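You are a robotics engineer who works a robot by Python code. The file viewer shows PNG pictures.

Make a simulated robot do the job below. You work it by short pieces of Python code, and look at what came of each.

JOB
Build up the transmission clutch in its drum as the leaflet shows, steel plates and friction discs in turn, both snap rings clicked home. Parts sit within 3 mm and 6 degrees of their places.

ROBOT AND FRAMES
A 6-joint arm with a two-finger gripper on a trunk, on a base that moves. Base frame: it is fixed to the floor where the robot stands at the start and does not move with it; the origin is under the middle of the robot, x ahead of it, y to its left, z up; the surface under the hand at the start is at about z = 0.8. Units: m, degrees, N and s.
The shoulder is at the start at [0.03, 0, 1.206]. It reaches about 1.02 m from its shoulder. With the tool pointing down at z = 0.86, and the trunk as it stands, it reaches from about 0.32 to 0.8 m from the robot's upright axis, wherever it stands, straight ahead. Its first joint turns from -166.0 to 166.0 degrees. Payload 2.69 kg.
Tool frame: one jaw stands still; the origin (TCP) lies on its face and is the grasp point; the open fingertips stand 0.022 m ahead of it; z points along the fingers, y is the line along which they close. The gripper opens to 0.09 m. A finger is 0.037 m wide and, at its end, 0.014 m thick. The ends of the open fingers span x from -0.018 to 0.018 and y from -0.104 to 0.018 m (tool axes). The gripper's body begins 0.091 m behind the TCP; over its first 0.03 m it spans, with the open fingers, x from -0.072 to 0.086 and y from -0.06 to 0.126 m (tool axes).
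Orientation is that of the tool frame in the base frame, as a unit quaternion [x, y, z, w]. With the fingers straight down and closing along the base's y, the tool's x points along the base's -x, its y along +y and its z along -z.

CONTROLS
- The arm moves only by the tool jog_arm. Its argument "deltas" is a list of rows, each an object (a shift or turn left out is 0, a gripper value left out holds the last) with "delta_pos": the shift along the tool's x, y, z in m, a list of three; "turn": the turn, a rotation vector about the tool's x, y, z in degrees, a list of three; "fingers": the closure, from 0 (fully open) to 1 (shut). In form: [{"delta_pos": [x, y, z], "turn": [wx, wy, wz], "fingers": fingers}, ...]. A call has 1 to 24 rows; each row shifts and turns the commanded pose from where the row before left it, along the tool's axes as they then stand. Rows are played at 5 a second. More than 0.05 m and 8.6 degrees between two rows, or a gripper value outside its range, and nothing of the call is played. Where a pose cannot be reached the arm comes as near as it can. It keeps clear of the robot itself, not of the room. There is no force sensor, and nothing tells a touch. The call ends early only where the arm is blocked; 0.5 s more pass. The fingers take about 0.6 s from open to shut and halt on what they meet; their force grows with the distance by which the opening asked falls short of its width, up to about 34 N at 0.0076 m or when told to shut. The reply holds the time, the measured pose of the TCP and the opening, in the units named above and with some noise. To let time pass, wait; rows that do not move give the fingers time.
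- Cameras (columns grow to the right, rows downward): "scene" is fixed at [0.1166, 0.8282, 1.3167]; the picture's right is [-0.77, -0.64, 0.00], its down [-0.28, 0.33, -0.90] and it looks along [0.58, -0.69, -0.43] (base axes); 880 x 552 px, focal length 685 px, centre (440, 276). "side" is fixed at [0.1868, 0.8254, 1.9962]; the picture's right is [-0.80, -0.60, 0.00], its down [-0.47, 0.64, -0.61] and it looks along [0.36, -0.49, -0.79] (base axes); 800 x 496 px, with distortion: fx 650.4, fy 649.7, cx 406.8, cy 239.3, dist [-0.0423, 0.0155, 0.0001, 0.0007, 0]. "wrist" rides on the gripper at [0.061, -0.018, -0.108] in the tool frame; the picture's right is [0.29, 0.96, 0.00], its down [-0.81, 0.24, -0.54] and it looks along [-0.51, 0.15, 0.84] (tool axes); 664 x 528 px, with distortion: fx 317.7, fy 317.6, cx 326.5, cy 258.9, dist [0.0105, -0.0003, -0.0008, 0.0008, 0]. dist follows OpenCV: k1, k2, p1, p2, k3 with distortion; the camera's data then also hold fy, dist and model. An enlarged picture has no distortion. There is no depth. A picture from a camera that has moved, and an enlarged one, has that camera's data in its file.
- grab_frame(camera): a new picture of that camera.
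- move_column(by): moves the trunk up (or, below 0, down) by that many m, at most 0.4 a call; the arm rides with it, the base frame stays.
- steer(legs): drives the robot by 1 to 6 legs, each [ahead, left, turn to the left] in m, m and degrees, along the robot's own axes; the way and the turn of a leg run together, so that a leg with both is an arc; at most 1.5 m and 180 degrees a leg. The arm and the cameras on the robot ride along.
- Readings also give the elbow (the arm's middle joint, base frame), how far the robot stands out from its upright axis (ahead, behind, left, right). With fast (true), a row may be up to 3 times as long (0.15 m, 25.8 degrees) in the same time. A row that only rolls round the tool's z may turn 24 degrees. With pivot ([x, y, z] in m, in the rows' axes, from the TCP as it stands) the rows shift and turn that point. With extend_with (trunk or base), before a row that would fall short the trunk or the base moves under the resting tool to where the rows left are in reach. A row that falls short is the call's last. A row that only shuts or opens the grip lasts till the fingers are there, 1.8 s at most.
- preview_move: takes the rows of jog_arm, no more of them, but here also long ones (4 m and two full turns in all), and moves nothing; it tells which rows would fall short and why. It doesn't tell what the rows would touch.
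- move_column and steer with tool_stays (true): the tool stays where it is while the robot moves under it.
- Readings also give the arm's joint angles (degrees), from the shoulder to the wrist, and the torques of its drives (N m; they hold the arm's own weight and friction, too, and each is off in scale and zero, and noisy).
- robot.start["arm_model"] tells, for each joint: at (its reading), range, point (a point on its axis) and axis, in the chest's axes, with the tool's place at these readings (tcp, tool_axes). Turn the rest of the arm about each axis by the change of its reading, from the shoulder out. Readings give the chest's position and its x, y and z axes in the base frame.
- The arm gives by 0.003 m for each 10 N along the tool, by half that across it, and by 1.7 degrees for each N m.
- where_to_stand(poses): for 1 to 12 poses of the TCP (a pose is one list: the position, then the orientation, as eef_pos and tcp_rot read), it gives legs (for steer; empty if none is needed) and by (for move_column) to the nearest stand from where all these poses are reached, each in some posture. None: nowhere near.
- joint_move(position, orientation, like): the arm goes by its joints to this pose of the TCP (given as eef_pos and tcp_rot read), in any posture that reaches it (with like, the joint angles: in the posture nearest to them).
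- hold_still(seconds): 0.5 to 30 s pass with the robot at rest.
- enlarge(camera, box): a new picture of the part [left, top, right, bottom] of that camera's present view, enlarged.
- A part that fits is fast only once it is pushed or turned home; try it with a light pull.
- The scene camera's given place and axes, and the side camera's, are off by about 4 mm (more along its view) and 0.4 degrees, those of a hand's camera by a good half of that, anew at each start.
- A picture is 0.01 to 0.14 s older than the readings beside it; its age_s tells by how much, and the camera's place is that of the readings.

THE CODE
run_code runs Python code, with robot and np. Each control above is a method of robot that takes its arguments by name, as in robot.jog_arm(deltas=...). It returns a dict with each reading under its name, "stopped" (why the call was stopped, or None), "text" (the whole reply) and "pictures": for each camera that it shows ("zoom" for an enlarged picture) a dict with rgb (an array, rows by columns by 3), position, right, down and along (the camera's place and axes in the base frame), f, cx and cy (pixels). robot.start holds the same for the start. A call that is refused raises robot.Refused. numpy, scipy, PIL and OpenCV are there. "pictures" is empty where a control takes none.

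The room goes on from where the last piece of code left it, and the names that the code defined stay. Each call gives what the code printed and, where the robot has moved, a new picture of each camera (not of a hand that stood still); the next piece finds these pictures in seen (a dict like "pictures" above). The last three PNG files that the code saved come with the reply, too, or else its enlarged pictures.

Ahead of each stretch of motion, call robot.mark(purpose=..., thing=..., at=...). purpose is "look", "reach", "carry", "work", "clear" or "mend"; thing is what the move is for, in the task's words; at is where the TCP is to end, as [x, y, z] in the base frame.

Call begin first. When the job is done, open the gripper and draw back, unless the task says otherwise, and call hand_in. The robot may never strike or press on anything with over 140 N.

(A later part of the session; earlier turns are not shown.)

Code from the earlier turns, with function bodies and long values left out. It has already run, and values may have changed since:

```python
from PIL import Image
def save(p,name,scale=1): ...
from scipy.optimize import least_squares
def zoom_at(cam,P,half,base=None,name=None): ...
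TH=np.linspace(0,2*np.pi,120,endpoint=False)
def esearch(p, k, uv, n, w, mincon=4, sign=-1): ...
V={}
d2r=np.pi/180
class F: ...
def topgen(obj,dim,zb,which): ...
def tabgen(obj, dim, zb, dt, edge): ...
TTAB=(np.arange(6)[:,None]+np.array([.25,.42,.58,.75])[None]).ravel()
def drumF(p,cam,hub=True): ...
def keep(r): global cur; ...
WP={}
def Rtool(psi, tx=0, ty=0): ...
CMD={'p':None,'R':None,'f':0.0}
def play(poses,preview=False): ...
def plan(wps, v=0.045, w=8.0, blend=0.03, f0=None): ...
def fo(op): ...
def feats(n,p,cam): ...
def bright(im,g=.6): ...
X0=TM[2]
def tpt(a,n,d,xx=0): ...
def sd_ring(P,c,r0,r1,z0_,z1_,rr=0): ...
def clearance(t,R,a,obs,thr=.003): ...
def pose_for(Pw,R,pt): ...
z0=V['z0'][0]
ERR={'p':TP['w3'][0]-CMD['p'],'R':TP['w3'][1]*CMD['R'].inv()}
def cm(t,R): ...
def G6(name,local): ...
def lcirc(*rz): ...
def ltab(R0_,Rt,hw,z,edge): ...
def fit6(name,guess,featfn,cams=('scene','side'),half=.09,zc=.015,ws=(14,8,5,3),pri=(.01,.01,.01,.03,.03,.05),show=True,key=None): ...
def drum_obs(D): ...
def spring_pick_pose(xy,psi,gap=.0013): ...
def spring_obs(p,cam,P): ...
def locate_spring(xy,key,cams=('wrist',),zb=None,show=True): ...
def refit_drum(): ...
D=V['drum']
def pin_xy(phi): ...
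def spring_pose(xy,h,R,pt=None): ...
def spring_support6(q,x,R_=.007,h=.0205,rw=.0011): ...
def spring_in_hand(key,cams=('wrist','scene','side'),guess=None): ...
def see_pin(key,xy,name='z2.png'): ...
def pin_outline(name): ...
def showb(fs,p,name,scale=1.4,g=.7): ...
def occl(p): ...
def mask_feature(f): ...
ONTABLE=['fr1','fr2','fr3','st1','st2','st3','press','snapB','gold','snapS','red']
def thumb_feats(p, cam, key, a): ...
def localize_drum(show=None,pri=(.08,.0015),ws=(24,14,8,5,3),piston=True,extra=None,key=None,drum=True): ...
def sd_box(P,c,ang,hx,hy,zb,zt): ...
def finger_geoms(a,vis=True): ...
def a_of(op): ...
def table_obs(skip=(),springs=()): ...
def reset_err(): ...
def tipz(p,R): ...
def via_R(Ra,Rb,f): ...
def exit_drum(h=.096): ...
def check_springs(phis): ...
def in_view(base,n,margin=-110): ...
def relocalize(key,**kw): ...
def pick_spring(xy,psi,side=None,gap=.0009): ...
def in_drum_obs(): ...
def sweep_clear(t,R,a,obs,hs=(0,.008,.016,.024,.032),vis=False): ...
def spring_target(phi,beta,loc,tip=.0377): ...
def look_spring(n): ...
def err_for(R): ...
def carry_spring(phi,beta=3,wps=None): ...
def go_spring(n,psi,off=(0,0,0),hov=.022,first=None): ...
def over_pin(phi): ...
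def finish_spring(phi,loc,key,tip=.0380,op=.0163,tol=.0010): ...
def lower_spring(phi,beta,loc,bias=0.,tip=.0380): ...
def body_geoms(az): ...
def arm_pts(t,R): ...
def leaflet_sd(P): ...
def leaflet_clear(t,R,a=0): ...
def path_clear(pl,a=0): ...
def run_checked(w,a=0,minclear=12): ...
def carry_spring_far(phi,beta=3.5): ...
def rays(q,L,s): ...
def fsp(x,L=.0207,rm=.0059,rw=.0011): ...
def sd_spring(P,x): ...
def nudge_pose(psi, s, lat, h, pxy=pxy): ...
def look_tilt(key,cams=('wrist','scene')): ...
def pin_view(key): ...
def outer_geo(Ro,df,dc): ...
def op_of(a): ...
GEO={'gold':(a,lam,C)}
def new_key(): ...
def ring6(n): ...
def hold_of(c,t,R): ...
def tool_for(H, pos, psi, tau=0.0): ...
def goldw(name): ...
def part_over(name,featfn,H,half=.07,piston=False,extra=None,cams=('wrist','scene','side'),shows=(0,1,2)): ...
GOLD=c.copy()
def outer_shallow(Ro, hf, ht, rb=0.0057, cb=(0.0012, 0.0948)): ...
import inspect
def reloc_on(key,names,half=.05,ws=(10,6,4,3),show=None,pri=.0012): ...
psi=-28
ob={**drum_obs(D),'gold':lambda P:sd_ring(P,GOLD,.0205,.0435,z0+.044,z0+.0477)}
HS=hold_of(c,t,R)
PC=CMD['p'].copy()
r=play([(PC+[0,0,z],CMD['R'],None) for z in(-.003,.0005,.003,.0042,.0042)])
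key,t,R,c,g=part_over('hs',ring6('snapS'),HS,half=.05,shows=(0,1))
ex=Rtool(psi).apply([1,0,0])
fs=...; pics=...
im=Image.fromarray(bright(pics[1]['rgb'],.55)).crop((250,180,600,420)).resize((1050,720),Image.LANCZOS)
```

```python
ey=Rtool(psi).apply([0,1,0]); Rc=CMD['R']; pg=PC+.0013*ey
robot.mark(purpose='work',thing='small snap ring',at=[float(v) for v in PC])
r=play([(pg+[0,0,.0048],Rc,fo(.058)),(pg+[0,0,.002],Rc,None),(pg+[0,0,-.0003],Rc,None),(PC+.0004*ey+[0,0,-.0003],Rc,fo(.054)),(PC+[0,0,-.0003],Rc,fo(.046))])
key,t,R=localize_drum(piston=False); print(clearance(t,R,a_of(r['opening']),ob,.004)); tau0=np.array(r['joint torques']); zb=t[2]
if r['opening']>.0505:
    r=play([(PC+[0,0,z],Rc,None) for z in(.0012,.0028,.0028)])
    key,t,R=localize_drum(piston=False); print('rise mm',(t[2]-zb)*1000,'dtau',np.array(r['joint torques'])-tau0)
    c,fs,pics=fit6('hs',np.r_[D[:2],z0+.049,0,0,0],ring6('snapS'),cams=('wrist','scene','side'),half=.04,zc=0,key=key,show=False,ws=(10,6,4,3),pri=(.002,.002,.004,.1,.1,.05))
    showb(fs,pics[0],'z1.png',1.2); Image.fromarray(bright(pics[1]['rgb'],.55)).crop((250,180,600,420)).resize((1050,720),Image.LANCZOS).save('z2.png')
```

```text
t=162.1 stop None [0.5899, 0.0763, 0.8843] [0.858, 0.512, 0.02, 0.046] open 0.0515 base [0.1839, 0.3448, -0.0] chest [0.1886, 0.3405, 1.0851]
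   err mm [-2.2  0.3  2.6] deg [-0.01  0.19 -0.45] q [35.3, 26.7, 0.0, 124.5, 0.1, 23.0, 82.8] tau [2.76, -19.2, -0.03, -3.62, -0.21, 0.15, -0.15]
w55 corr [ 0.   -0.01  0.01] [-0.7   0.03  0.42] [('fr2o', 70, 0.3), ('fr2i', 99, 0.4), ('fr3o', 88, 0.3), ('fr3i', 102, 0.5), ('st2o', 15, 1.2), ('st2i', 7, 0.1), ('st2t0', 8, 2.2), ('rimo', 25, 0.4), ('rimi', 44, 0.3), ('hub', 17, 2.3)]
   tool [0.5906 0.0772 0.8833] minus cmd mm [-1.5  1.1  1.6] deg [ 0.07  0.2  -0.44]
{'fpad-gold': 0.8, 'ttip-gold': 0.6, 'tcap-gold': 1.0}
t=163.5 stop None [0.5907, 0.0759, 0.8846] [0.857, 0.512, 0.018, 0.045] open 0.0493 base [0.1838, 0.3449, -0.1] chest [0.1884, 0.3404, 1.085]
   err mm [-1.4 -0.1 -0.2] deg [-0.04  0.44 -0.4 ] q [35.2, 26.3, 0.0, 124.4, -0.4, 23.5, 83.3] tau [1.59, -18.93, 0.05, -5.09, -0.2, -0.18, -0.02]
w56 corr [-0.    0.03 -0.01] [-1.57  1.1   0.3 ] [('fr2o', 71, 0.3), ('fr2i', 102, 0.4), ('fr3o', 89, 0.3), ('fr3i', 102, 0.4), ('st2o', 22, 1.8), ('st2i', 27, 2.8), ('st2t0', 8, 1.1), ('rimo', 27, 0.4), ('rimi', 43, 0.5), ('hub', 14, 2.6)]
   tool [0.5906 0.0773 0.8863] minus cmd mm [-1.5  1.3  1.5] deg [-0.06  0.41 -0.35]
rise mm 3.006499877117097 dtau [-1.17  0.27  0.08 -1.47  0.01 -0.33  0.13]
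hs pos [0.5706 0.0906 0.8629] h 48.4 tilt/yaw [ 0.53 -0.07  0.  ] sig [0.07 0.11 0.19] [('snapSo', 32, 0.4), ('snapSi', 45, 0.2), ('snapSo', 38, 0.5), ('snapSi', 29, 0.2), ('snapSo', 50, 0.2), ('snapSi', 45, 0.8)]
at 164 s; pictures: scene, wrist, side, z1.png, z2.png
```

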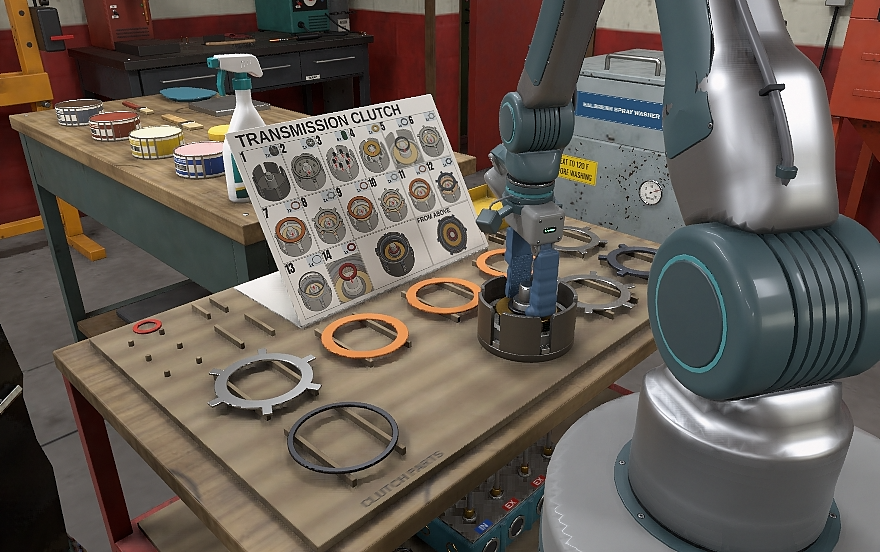

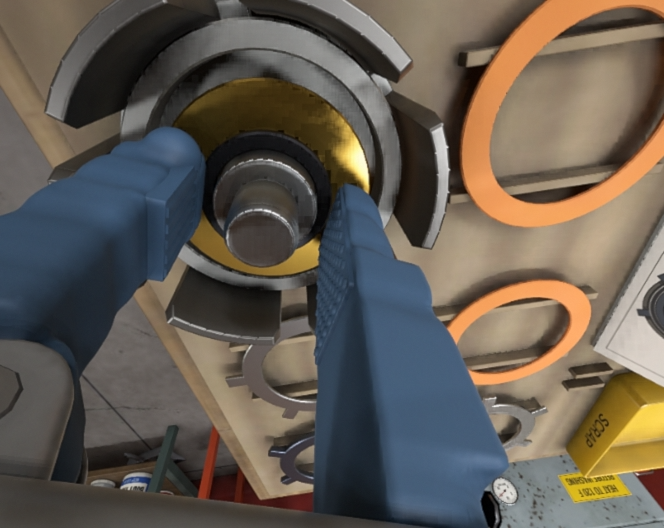

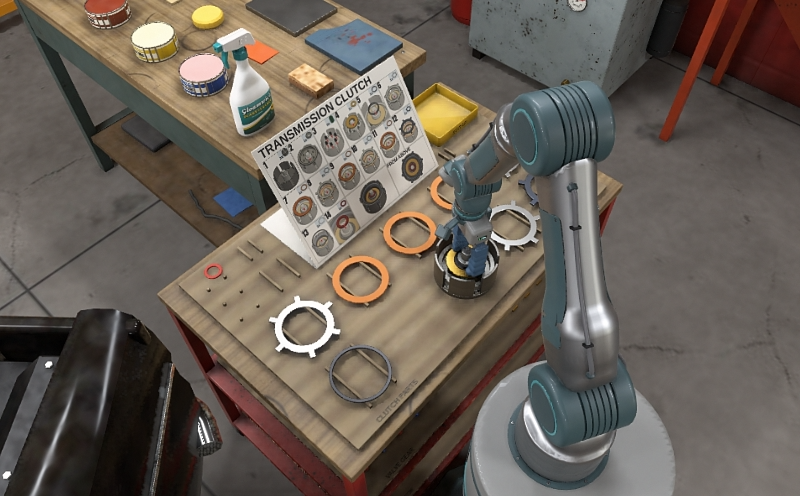

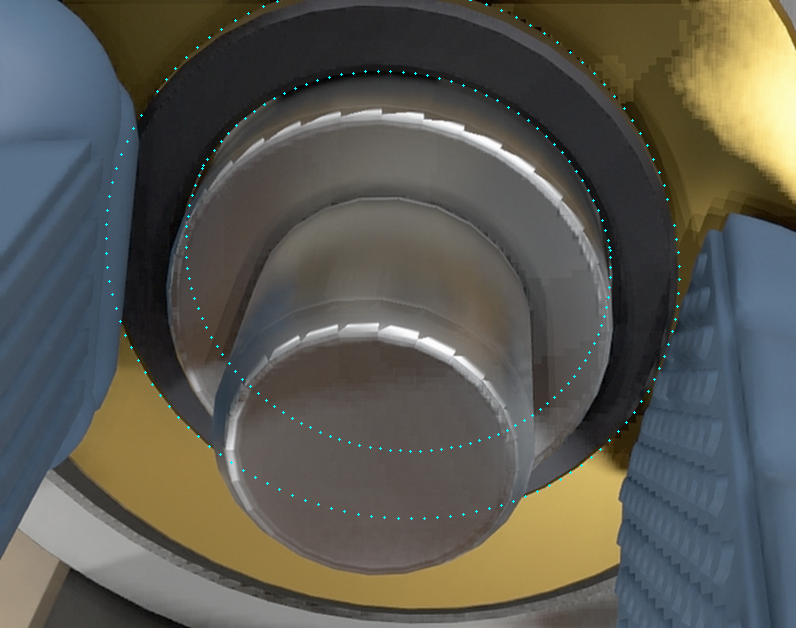

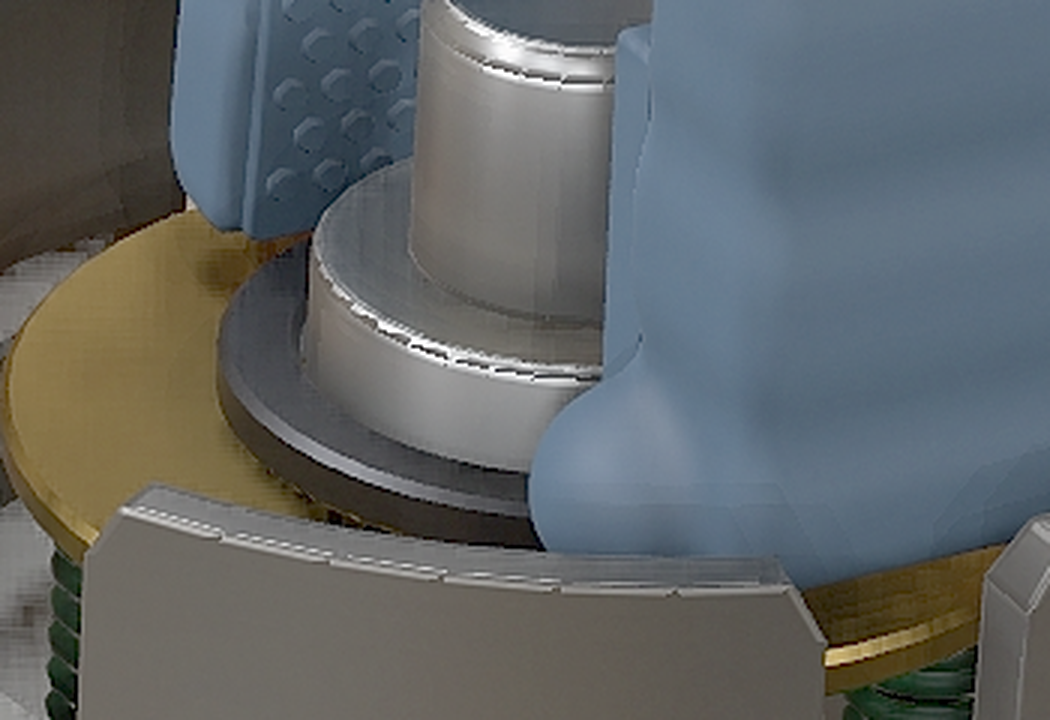

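```python
SNAPS=c.copy()
YB=.0101; RBI=.0052
def inner_geo2(Ri,hf,ht):
    # fixed tip hf and thumb's lowest point ht below the plate's top; returns thumb angle, lean, plate's top centre in tool
    yf=np.sqrt(Ri**2-.0184**2); yt=np.sqrt((Ri-RBI)**2-.0136**2)
    def geo(a,lam):
        u=np.array([0,np.cos(lam),np.sin(lam)]); dn=np.array([0,-np.sin(lam),np.cos(lam)]); T=np.array([X0,.0014,.0203])
        # point of the fixed back at the plate's top level
        z=.0203+(-hf+(YB-.0014)*np.sin(lam))/np.cos(lam); Fb=np.array([X0,YB,z]); return Fb,tpt(a,.0012,.0948),u,dn
    def f(x):
        Fb,B,u,dn=geo(*x); return [((B-Fb)@dn+.0057-ht)*1000,((Fb-B)@u-yf-yt)*1000]
    s=least_squares(f,[15,.1]); Fb,B,u,dn=geo(*s.x); return s.x[0],s.x[1]/d2r,Fb-yf*u
for Ri in(.0525,.046,.0556):
    a,lam,C=inner_geo2(Ri,.006,.0065); print(Ri,a,op_of(a),lam,C*1000)
a,lam,C=inner_geo2(.046,.006,.0065)
for n in['st1','fr1','st2','fr2','st3','fr3','press','snapB']:
    for psi in(-20,-5,170):
        R=Rtool(psi,-lam); t=pose_for(np.r_[V[n][:2],z0+.0132],R,C); print(n,psi,leaflet_clear(t,R,a),leaflet_clear(t+[0,0,.02],R,a),{k:v for k,v in clearance(t,R,a,table_obs([n]),.004).items() if 'cap' not in k})
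```

```text
0.0525 23.81727172444272 0.07634597731171028 8.678134190222343 [  0.6256 -38.5071   8.1395]
0.046 15.288236745166017 0.06330006122003828 6.718550252880307 [  0.6256 -31.7702  10.351 ]
0.0556 27.911220289528167 0.08260803504667047 9.858594643266734 [  0.6256 -41.5924   6.7387]
st1 -20 (39, 'gray', 0.546) (48, 'gray', 0.547) {'fpad-st1rail': 2.6, 'ttip-st1rail': 3.6}
st1 -5 (51, 'gray', 0.547) (55, 'gray', 0.547) {}
st1 170 (111, 'fingers', 0.542) (115, 'fingers', 0.542) {}
fr1 -20 (21, 'gray', 0.533) (31, 'gray', 0.533) {'fpad-fr1rail': 2.6, 'ttip-fr1rail': 3.6}
fr1 -5 (17, 'gray', 0.533) (27, 'gray', 0.533) {}
fr1 170 (42, 'fingers', 0.528) (51, 'fingers', 0.528) {}
st2 -20 (146, 'gray', 0.544) (156, 'gray', 0.544) {'fpad-st2rail': 2.6, 'ttip-st2rail': 3.6}
st2 -5 (143, 'gray', 0.543) (152, 'gray', 0.543) {}
st2 170 (186, 'fingers', 0.539) (188, 'fingers', 0.539) {}
fr2 -20 (13, 'gray', 0.579) (22, 'gray', 0.579) {'fpad-fr2rail': 2.6, 'ttip-fr2rail': 3.6}
fr2 -5 (8, 'gray', 0.579) (18, 'gray', 0.579) {}
fr2 170 (33, 'fingers', 0.574) (43, 'fingers', 0.574) {}
st3 -20 (101, 'wcam', 0.768) (110, 'wcam', 0.768) {'fpad-st3rail': 2.6, 'ttip-st3rail': 3.6}
st3 -5 (113, 'fingers', 0.767) (116, 'fingers', 0.767) {}
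st3 170 (120, 'fingers', 0.763) (123, 'fingers', 0.763) {}
fr3 -20 (6, 'gray', 0.664) (16, 'gray', 0.664) {'fpad-fr3rail': 2.6, 'ttip-fr3rail': 3.6}
fr3 -5 (3, 'gray', 0.663) (13, 'gray', 0.663) {}
fr3 170 (27, 'fingers', 0.659) (36, 'fingers', 0.659) {}
press -20 (218, 'gray', 0.666) (225, 'gray', 0.666) {'fpad-pressrail': 2.6, 'ttip-pressrail': 3.6}
press -5 (189, 'gray', 0.666) (196, 'gray', 0.666) {}
press 170 (221, 'fingers', 0.662) (223, 'fingers', 0.662) {}
snapB -20 (174, 'gray', 0.391) (183, 'gray', 0.392) {'fpad-snapBrail': 2.6, 'ttip-snapBrail': 3.6}
snapB -5 (162, 'gray', 0.392) (172, 'gray', 0.392) {}
snapB 170 (222, 'fingers', 0.387) (224, 'fingers', 0.388) {}
at 164 s; pictures: none, as the robot has not moved
```

```python
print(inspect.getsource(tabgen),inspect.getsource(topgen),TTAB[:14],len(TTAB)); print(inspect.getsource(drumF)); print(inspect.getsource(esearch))
GEO['plate']=inner_geo2(.046,.006,.0065); a,lam,C=GEO['plate']
def drum_now():
    o=drum_obs(D); o['gold']=lambda P:sd_ring(P,GOLD,.0205,.0435,z0+.044,z0+.0483); o['snapS']=lambda P:sd_ring(P,D,.0205,.027,z0+.0483,z0+.0528); return o
def plate_pose(n,psi,gap=.003,geo='plate',top=.0132):
    a,lam,C=GEO[geo]; R=Rtool(psi,-lam); return pose_for(np.r_[V[n][:2],z0+top],R,C+[0,gap,0]),R
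def show_path(w,obs,thr=.005):
    pl=plan(w)
    for p_,R_,f_ in pl:
        f_=CMD['f'] if f_ is None else f_; c_=clearance(p_+ERR['p'],R_,a_of((1-f_)*.0903),obs,thr)
        if c_: print('  ',round(tipz(p_,R_)*1000,1),round((1-f_)*90.3,1),c_)
    print([round(tipz(p_,R_)*1000) for p_,R_,_ in pl])
Rc=CMD['R']; p0=CMD['p'].copy(); ey=Rc.apply([0,1,0])*[1,1,0]
robot.mark(purpose='clear',thing='small snap ring',at=[float(v) for v in p0+[0,0,.045]])
r=play([(p0+.0006*ey,Rc,fo(.055))])
tg,Rg=plate_pose('st1',-14); ERR['p']=np.array([-.0015,0,0.]); ph,Rh=cm(tg+[0,0,.018],Rg); p0=CMD['p'].copy()
robot.mark(purpose='reach',thing='steel plate',at=[float(v) for v in tg])
w=[(p0+[0,0,.046],Rc,None,.03),(p0+[.04,.06,.052],via_R(Rc,Rh,.25),None),(ph+[-.025,-.04,.035],Rh,None),(ph+[0,0,.012],Rh,None,.035),(ph,Rh,None,.015)]
show_path(w,{**drum_now(),**table_obs()}); r=run_checked(w,10)
key=new_key(); t,R=relocalize(key); W=WP[key]; showb([mask_feature(f) for f in feats('st1',W['st1'],'wrist')],W['st1'],'z1.png')
print('plate in tool',R.inv().apply(np.r_[V['st1'][:2],z0+.0132]-t)*1000)
```

```text
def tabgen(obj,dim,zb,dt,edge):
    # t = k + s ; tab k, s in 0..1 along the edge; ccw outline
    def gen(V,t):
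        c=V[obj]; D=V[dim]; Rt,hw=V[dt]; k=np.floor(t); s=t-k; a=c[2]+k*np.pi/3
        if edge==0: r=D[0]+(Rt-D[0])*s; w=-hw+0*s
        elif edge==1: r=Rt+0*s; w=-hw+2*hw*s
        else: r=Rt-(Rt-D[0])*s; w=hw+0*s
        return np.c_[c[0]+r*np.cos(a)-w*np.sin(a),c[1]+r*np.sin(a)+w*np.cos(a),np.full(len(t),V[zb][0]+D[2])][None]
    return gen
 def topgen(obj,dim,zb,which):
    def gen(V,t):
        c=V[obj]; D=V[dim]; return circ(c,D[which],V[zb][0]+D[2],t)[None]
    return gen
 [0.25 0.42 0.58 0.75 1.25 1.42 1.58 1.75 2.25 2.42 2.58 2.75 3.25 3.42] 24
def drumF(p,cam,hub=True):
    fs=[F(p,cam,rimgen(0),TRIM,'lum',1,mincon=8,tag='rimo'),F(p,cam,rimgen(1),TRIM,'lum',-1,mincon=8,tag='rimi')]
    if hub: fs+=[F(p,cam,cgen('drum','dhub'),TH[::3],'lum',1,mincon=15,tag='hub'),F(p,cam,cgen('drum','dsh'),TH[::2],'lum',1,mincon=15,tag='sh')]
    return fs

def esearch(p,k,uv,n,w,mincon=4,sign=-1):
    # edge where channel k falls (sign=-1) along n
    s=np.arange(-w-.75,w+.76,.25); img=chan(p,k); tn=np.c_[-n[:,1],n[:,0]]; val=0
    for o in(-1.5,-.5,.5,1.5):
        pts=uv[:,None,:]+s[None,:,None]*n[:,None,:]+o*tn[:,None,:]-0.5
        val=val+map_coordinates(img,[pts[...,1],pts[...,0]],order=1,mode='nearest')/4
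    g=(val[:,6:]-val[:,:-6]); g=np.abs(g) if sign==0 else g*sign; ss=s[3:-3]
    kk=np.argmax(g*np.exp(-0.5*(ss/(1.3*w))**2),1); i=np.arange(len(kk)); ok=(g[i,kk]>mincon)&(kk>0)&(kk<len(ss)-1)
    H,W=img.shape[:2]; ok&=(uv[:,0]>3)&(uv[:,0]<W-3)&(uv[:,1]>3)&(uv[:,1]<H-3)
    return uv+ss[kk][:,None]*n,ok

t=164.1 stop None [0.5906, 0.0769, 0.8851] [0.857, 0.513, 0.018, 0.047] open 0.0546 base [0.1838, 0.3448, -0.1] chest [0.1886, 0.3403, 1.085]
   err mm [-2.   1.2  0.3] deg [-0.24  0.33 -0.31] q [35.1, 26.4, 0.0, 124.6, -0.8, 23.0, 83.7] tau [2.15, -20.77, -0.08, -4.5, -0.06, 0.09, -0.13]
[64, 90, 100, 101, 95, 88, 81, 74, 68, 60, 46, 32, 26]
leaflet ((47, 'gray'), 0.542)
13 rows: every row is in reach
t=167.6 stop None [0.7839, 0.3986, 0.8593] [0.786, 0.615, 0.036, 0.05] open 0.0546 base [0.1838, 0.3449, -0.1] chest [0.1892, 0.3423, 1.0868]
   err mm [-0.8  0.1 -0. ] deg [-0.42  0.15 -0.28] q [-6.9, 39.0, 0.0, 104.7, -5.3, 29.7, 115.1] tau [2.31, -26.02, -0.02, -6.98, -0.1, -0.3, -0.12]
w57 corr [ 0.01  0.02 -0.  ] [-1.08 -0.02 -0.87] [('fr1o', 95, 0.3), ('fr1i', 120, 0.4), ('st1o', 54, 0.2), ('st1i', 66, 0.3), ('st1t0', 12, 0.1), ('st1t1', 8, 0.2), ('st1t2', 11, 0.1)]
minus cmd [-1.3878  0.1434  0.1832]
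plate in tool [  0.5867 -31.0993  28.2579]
at 168 s; pictures: scene, wrist, side, z1.png
```

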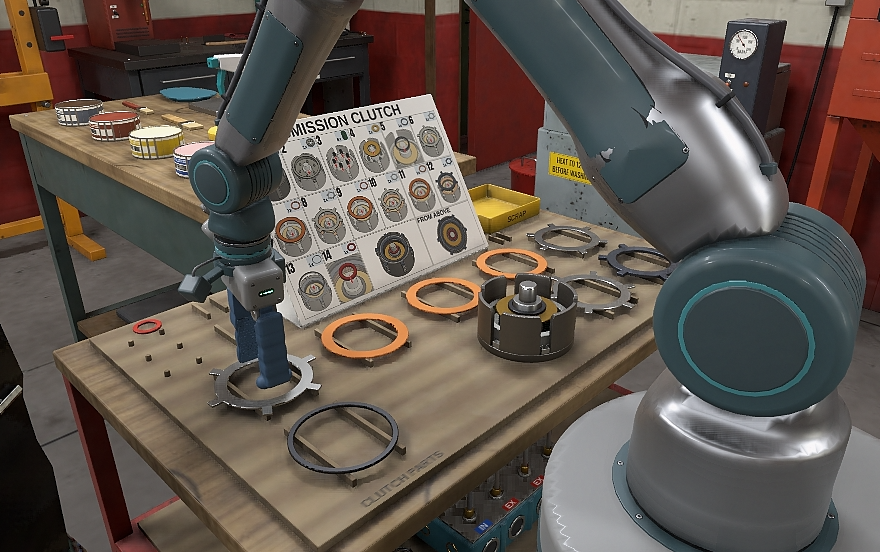

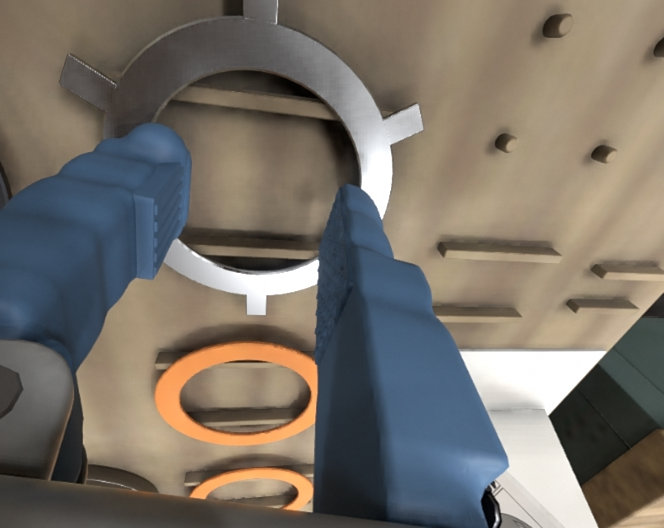

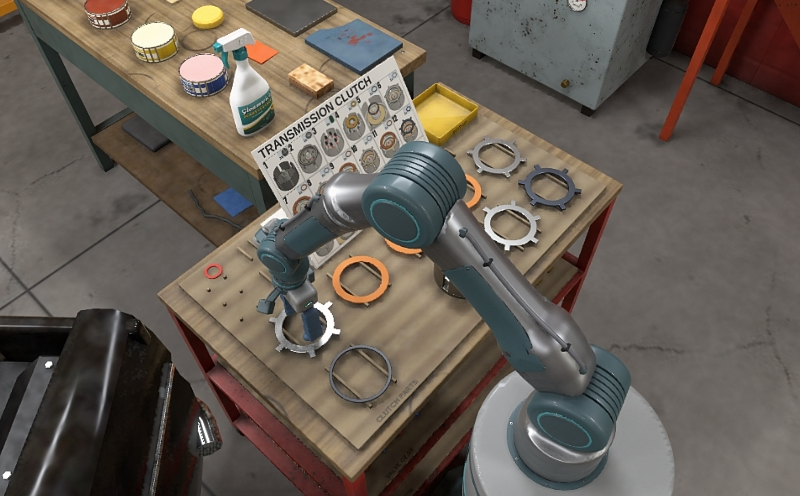

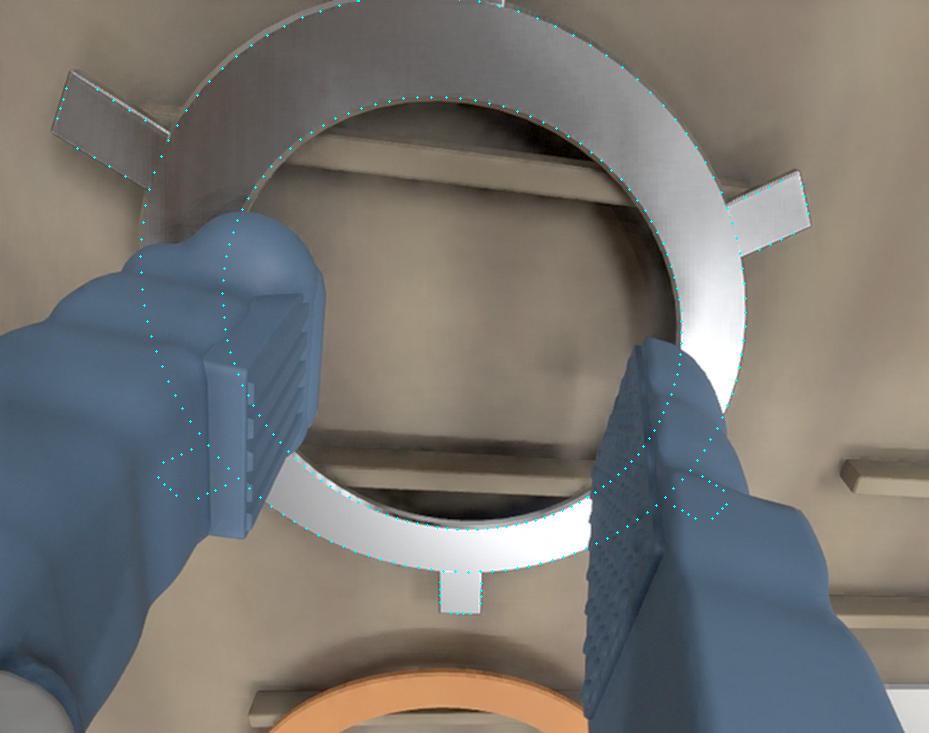

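```python
def enter_plate(n,psi,geo='plate',top=.0132,op=.071,gap=.003):
    tg,Rg=plate_pose(n,psi,gap,geo,top); p1,R1=cm(tg,Rg); H=CMD['p'][2]-p1[2]; print('corr',((p1-CMD['p'])*1000).round(1))
    r=play([(p1+[0,0,H*.7],R1,None),(p1+[0,0,H*.3],R1,None),(p1+[0,0,H*.06],R1,None),(p1,R1,None)])
    key=new_key(); t,R=relocalize(key); e=R.inv().apply(np.r_[V[n][:2],z0+top]-t)-GEO[geo][2]; print('plate vs grip pose mm',(e*1000).round(1))
    if abs(e[0])>.003 or abs(e[2])>.0013: return None
    ey=np.array([np.cos(psi*d2r),np.sin(psi*d2r),0]); p2=CMD['p']+ey*(e[1]-.0006)-[0,0,e[2]*.7]; o0=r['opening']
    return play([((p1+p2)/2,R1,fo(o0+.005)),(p2,R1,fo(op))])
r=enter_plate('st1',-14)
if r is not None: print(r['opening']); zoom_at('scene',np.r_[V['st1'][:2],z0+.02],.09,name='z1.png')
```

```text
corr [ -0.1  -0.1 -18.2]
t=168.8 stop None [0.7846, 0.399, 0.839] [0.786, 0.615, 0.035, 0.049] open 0.0538 base [0.1838, 0.3448, -0.1] chest [0.1891, 0.3424, 1.0868]
   err mm [ 0.1  0.7 -2.2] deg [-0.61  0.09 -0.2 ] q [-6.9, 41.1, 0.0, 104.5, -5.5, 27.9, 115.3] tau [1.67, -24.98, 0.09, -5.46, -0.26, -0.25, -0.05]
w58 corr [0.03 0.02 0.01] [-1.86  0.95 -0.65] [('fr1o', 94, 0.2), ('fr1i', 120, 0.4), ('st1o', 51, 0.4), ('st1i', 64, 0.5), ('st1t0', 12, 0.2), ('st1t1', 8, 0.2), ('st1t2', 8, 0.9)]
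minus cmd [-1.1806  0.3551 -0.3792]
plate vs grip pose mm [-0.2  2.9 -0.6]
t=169.8 stop None [0.7849, 0.3987, 0.8408] [0.786, 0.615, 0.038, 0.048] open 0.0649 base [0.1838, 0.3448, -0.1] chest [0.1889, 0.3423, 1.0868]
   err mm [-1.9  0.9 -0.8] deg [-0.31 -0.11 -0.18] q [-6.8, 41.1, 0.0, 104.3, -5.2, 28.0, 115.0] tau [1.66, -25.94, -0.13, -6.02, -0.22, -0.36, -0.06]
0.0649
at 170 s; pictures: scene, wrist, side, z1.png
```

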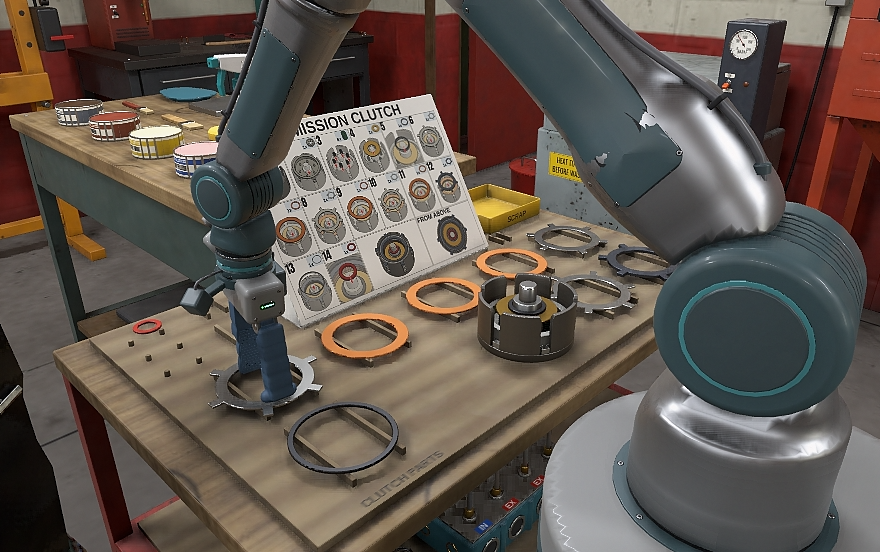

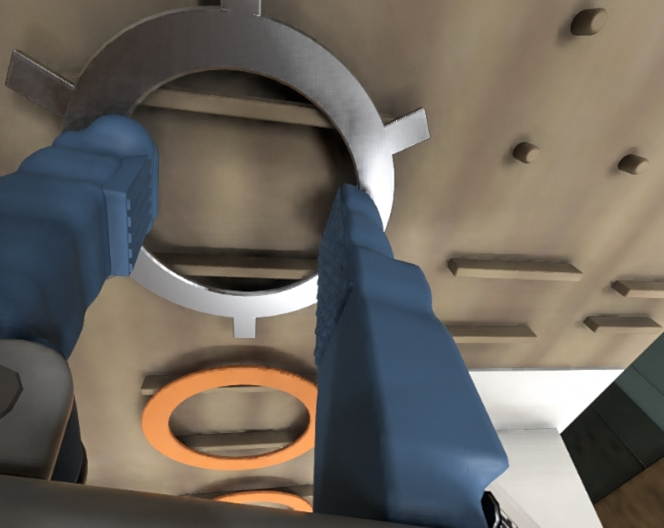

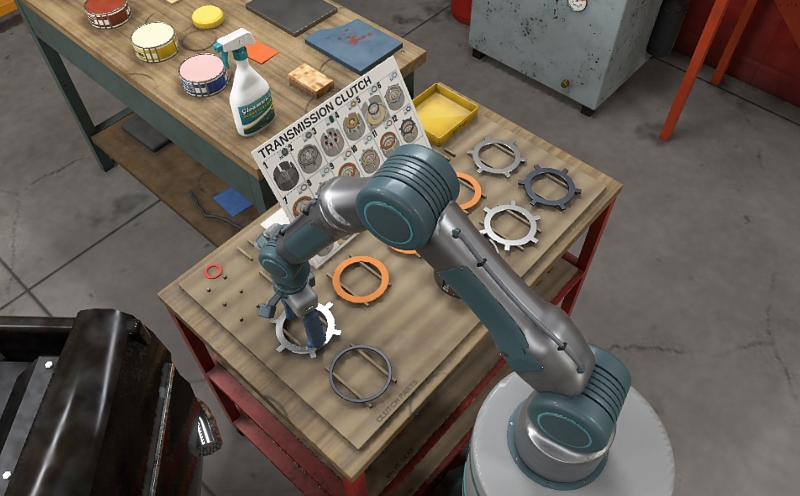

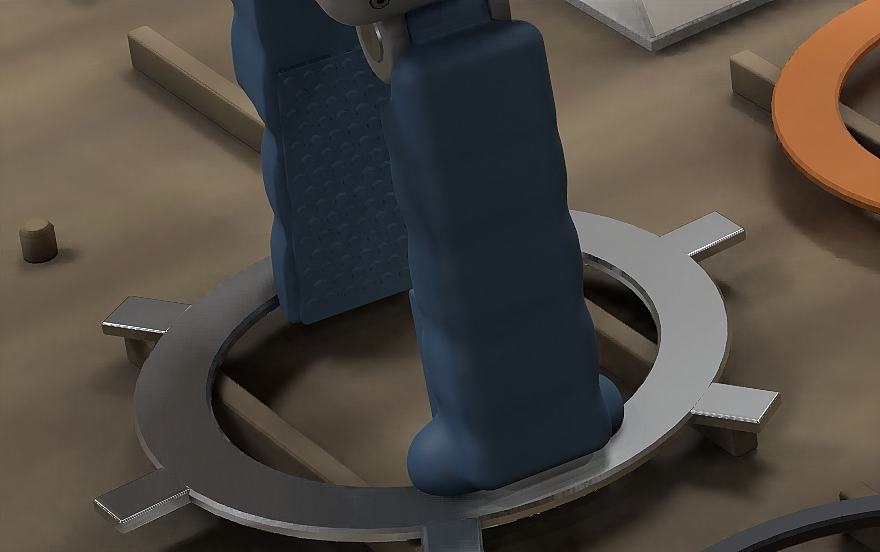

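```python
def steel6(name,p,cam,th=None):
    Ro,Ri,h=V['dst']; h=h if th is None else th; Rt,hw=V['dtab']
    fs=[F(p,cam,G6(name,lcirc((Ro,h))),TH,'lum',1,mincon=10,tag='o'),F(p,cam,G6(name,lcirc((Ri,h))),TH,'lum',-1,mincon=10,tag='i')]+[F(p,cam,G6(name,ltab(Ro,Rt,hw,h,e)),TTAB,'lum',1,mincon=10,tag='t%d'%e) for e in range(3)]
    return [mask_feature(f) for f in fs]
def lift_measure(n,featfn,geo='plate',th=.003,dv=(0,0,.022),yaw=0.,cams=('wrist','scene','side')):
    robot.mark(purpose='carry',thing=THING[n[:2] if n[:2] in THING else n],at=[float(v) for v in np.r_[D[:2],z0+.07]])
    p1=CMD['p'].copy(); dv=np.array(dv,float); r=play([(p1+[0,0,.003],CMD['R'],None),(p1+dv*[.2,.2,.5],CMD['R'],None),(p1+dv,CMD['R'],None)])
    ONTABLE.remove(n); key=new_key(); t,R=relocalize(key)
    c,fs,pics=fit6('hp6',np.r_[t+R.apply(GEO[geo][2])-[0,0,th],0,0,yaw],featfn,cams=cams,half=.095,zc=0,key=key,ws=(12,8,5,3),show=False)
    for i,p in enumerate(pics[:2]): showb(fs,p,'z%d.png'%(i+1),1.2)
    H=hold_of(c,t,R); print('in tool',(H['p']*1000).round(1),'open',r['opening']); return H,c
THING={'st':'steel plate','fr':'friction disc','press':'pressure plate','snapB':'big snap ring','red':'red ring'}
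HP6,c=lift_measure('st1',steel6,yaw=V['st1'][2],dv=(-.003,-.005,.022))
```

```text
t=170.8 stop None [0.7831, 0.3921, 0.8625] [0.786, 0.616, 0.039, 0.047] open 0.0655 base [0.1838, 0.3448, -0.1] chest [0.1894, 0.3423, 1.0867]
   err mm [-0.7 -0.7 -1.1] deg [-0.15 -0.12 -0.08] q [-6.1, 38.6, 0.0, 105.0, -4.5, 29.8, 113.6] tau [1.93, -27.41, -0.26, -6.99, -0.04, -0.13, -0.11]
w59 corr [-0.01  0.02 -0.01] [-1.39  0.78  0.05] [('fr1o', 90, 0.3), ('fr1i', 120, 0.5)]
minus cmd [-0.806  -0.441  -1.1001]
hp6 pos [0.7512 0.4007 0.8442] h 29.7 tilt/yaw [ 0.56  1.32 25.07] sig [0.18 0.15 0.22] [('o', 44, 0.6), ('i', 55, 0.8), ('t0', 12, 0.2), ('t1', 8, 0.4), ('t2', 8, 0.9), ('o', 38, 0.4), ('i', 55, 0.3), ('t0', 11, 1.9), ('t1', 14, 0.4), ('t2', 16, 0.5), ('o', 51, 0.2), ('i', 74, 0.3), ('t0', 20, 0.7), ('t1', 20, 0.5), ('t2', 20, 0.7)]
in tool [  0.4 -34.8  14.2] open 0.0655
at 171 s; pictures: scene, wrist, side, z1.png, z2.png
```

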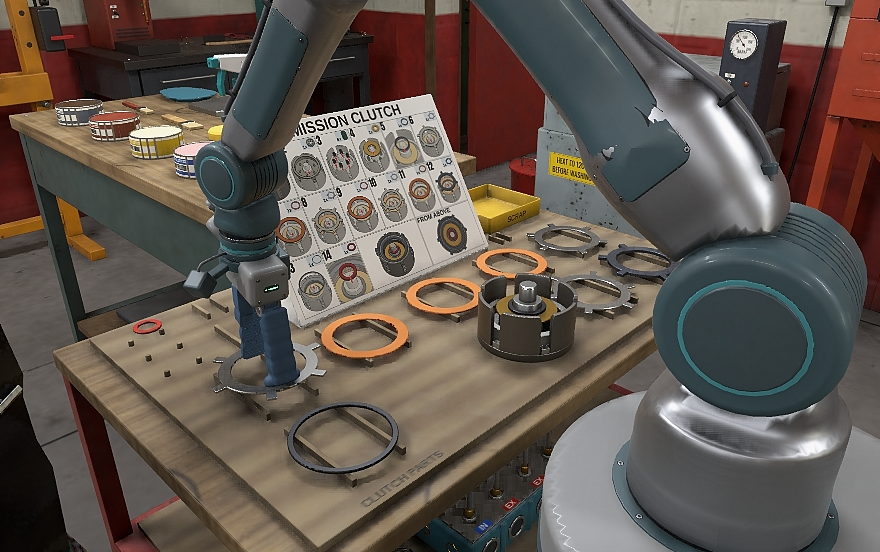

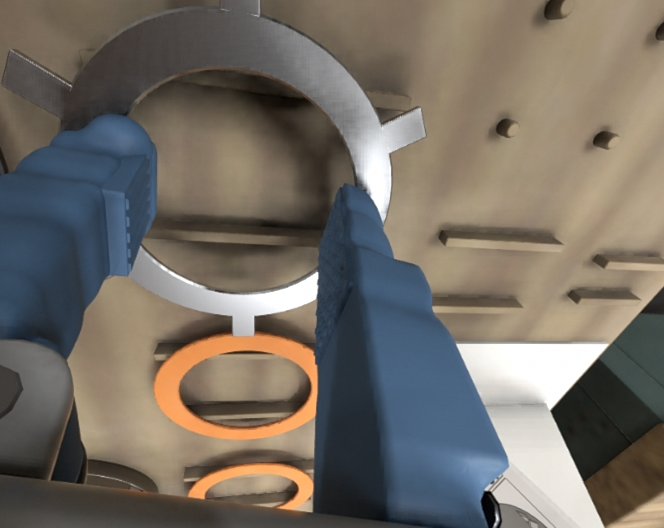

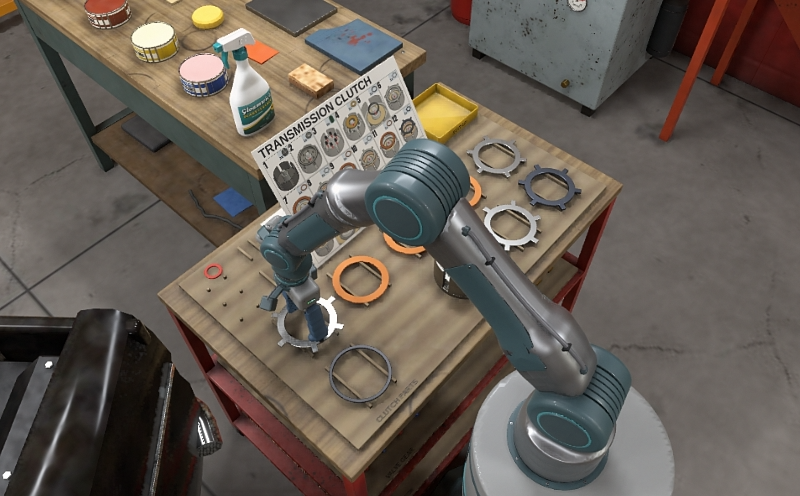

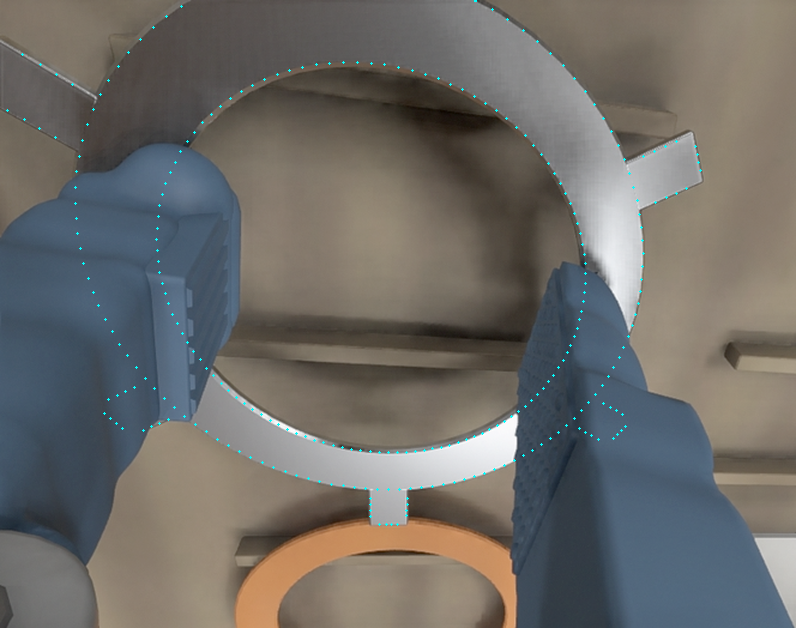

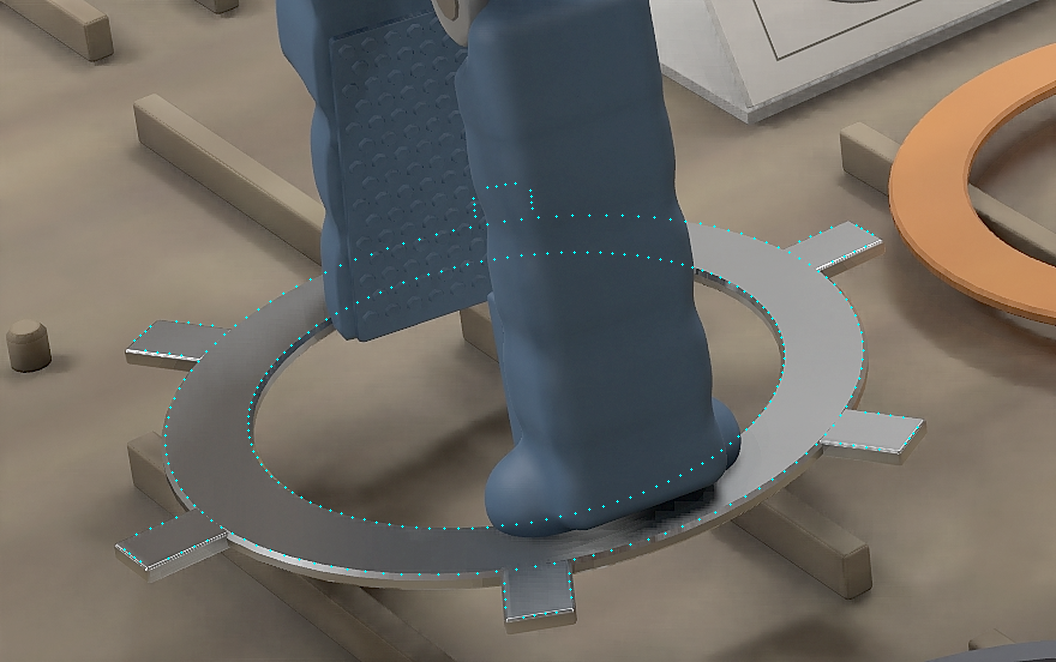

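```python
r=keep(robot.hold_still(seconds=1.0)); key=new_key(); t,R=relocalize(key)
c,fs,pics=fit6('hp6',c,steel6,cams=('wrist','scene','side'),half=.095,zc=0,key=key,ws=(8,5,3),show=False); H2=hold_of(c,t,R); print(H2['p']*1000,(H2['R'].apply([0,0,1])),HP6['R'].apply([0,0,1]))
p=zoom_at('scene',t+R.apply([0,-.01,.01]),.02); save(bright(p['rgb'],.55),'z1.png',1.3)
p=zoom_at('wrist',t+R.apply([.018,.008,.012]),.018,base=WP[key]['full']); save(bright(p['rgb'],.6),'z2.png',1.3)
```

```text
t=171.8 stop None [0.7828, 0.3924, 0.8627] [0.786, 0.616, 0.038, 0.047] open 0.0712 base [0.1838, 0.3449, -0.1] chest [0.1893, 0.3423, 1.0867]
w60 corr [-0.01  0.01 -0.01] [-1.21  0.81  0.09] [('fr1o', 94, 0.2), ('fr1i', 120, 0.5)]
minus cmd [-1.0711 -0.1807 -0.9168]
hp6 pos [0.7505 0.4007 0.8442] h 29.7 tilt/yaw [ 0.95  1.13 24.6 ] sig [0.67 0.42 1.07] [('o', 8, 1.1), ('i', 3, 0.3), ('o', 4, 2.1), ('i', 1, 0.4), ('t2', 1, 0.2), ('o', 5, 1.0), ('i', 14, 1.4)]
[  0.0533 -35.1497  14.4055] [-0.0086  0.1425 -0.9898] [-0.0008  0.1454 -0.9894]
at 172 s; pictures: scene, wrist, side, z1.png, z2.png
```

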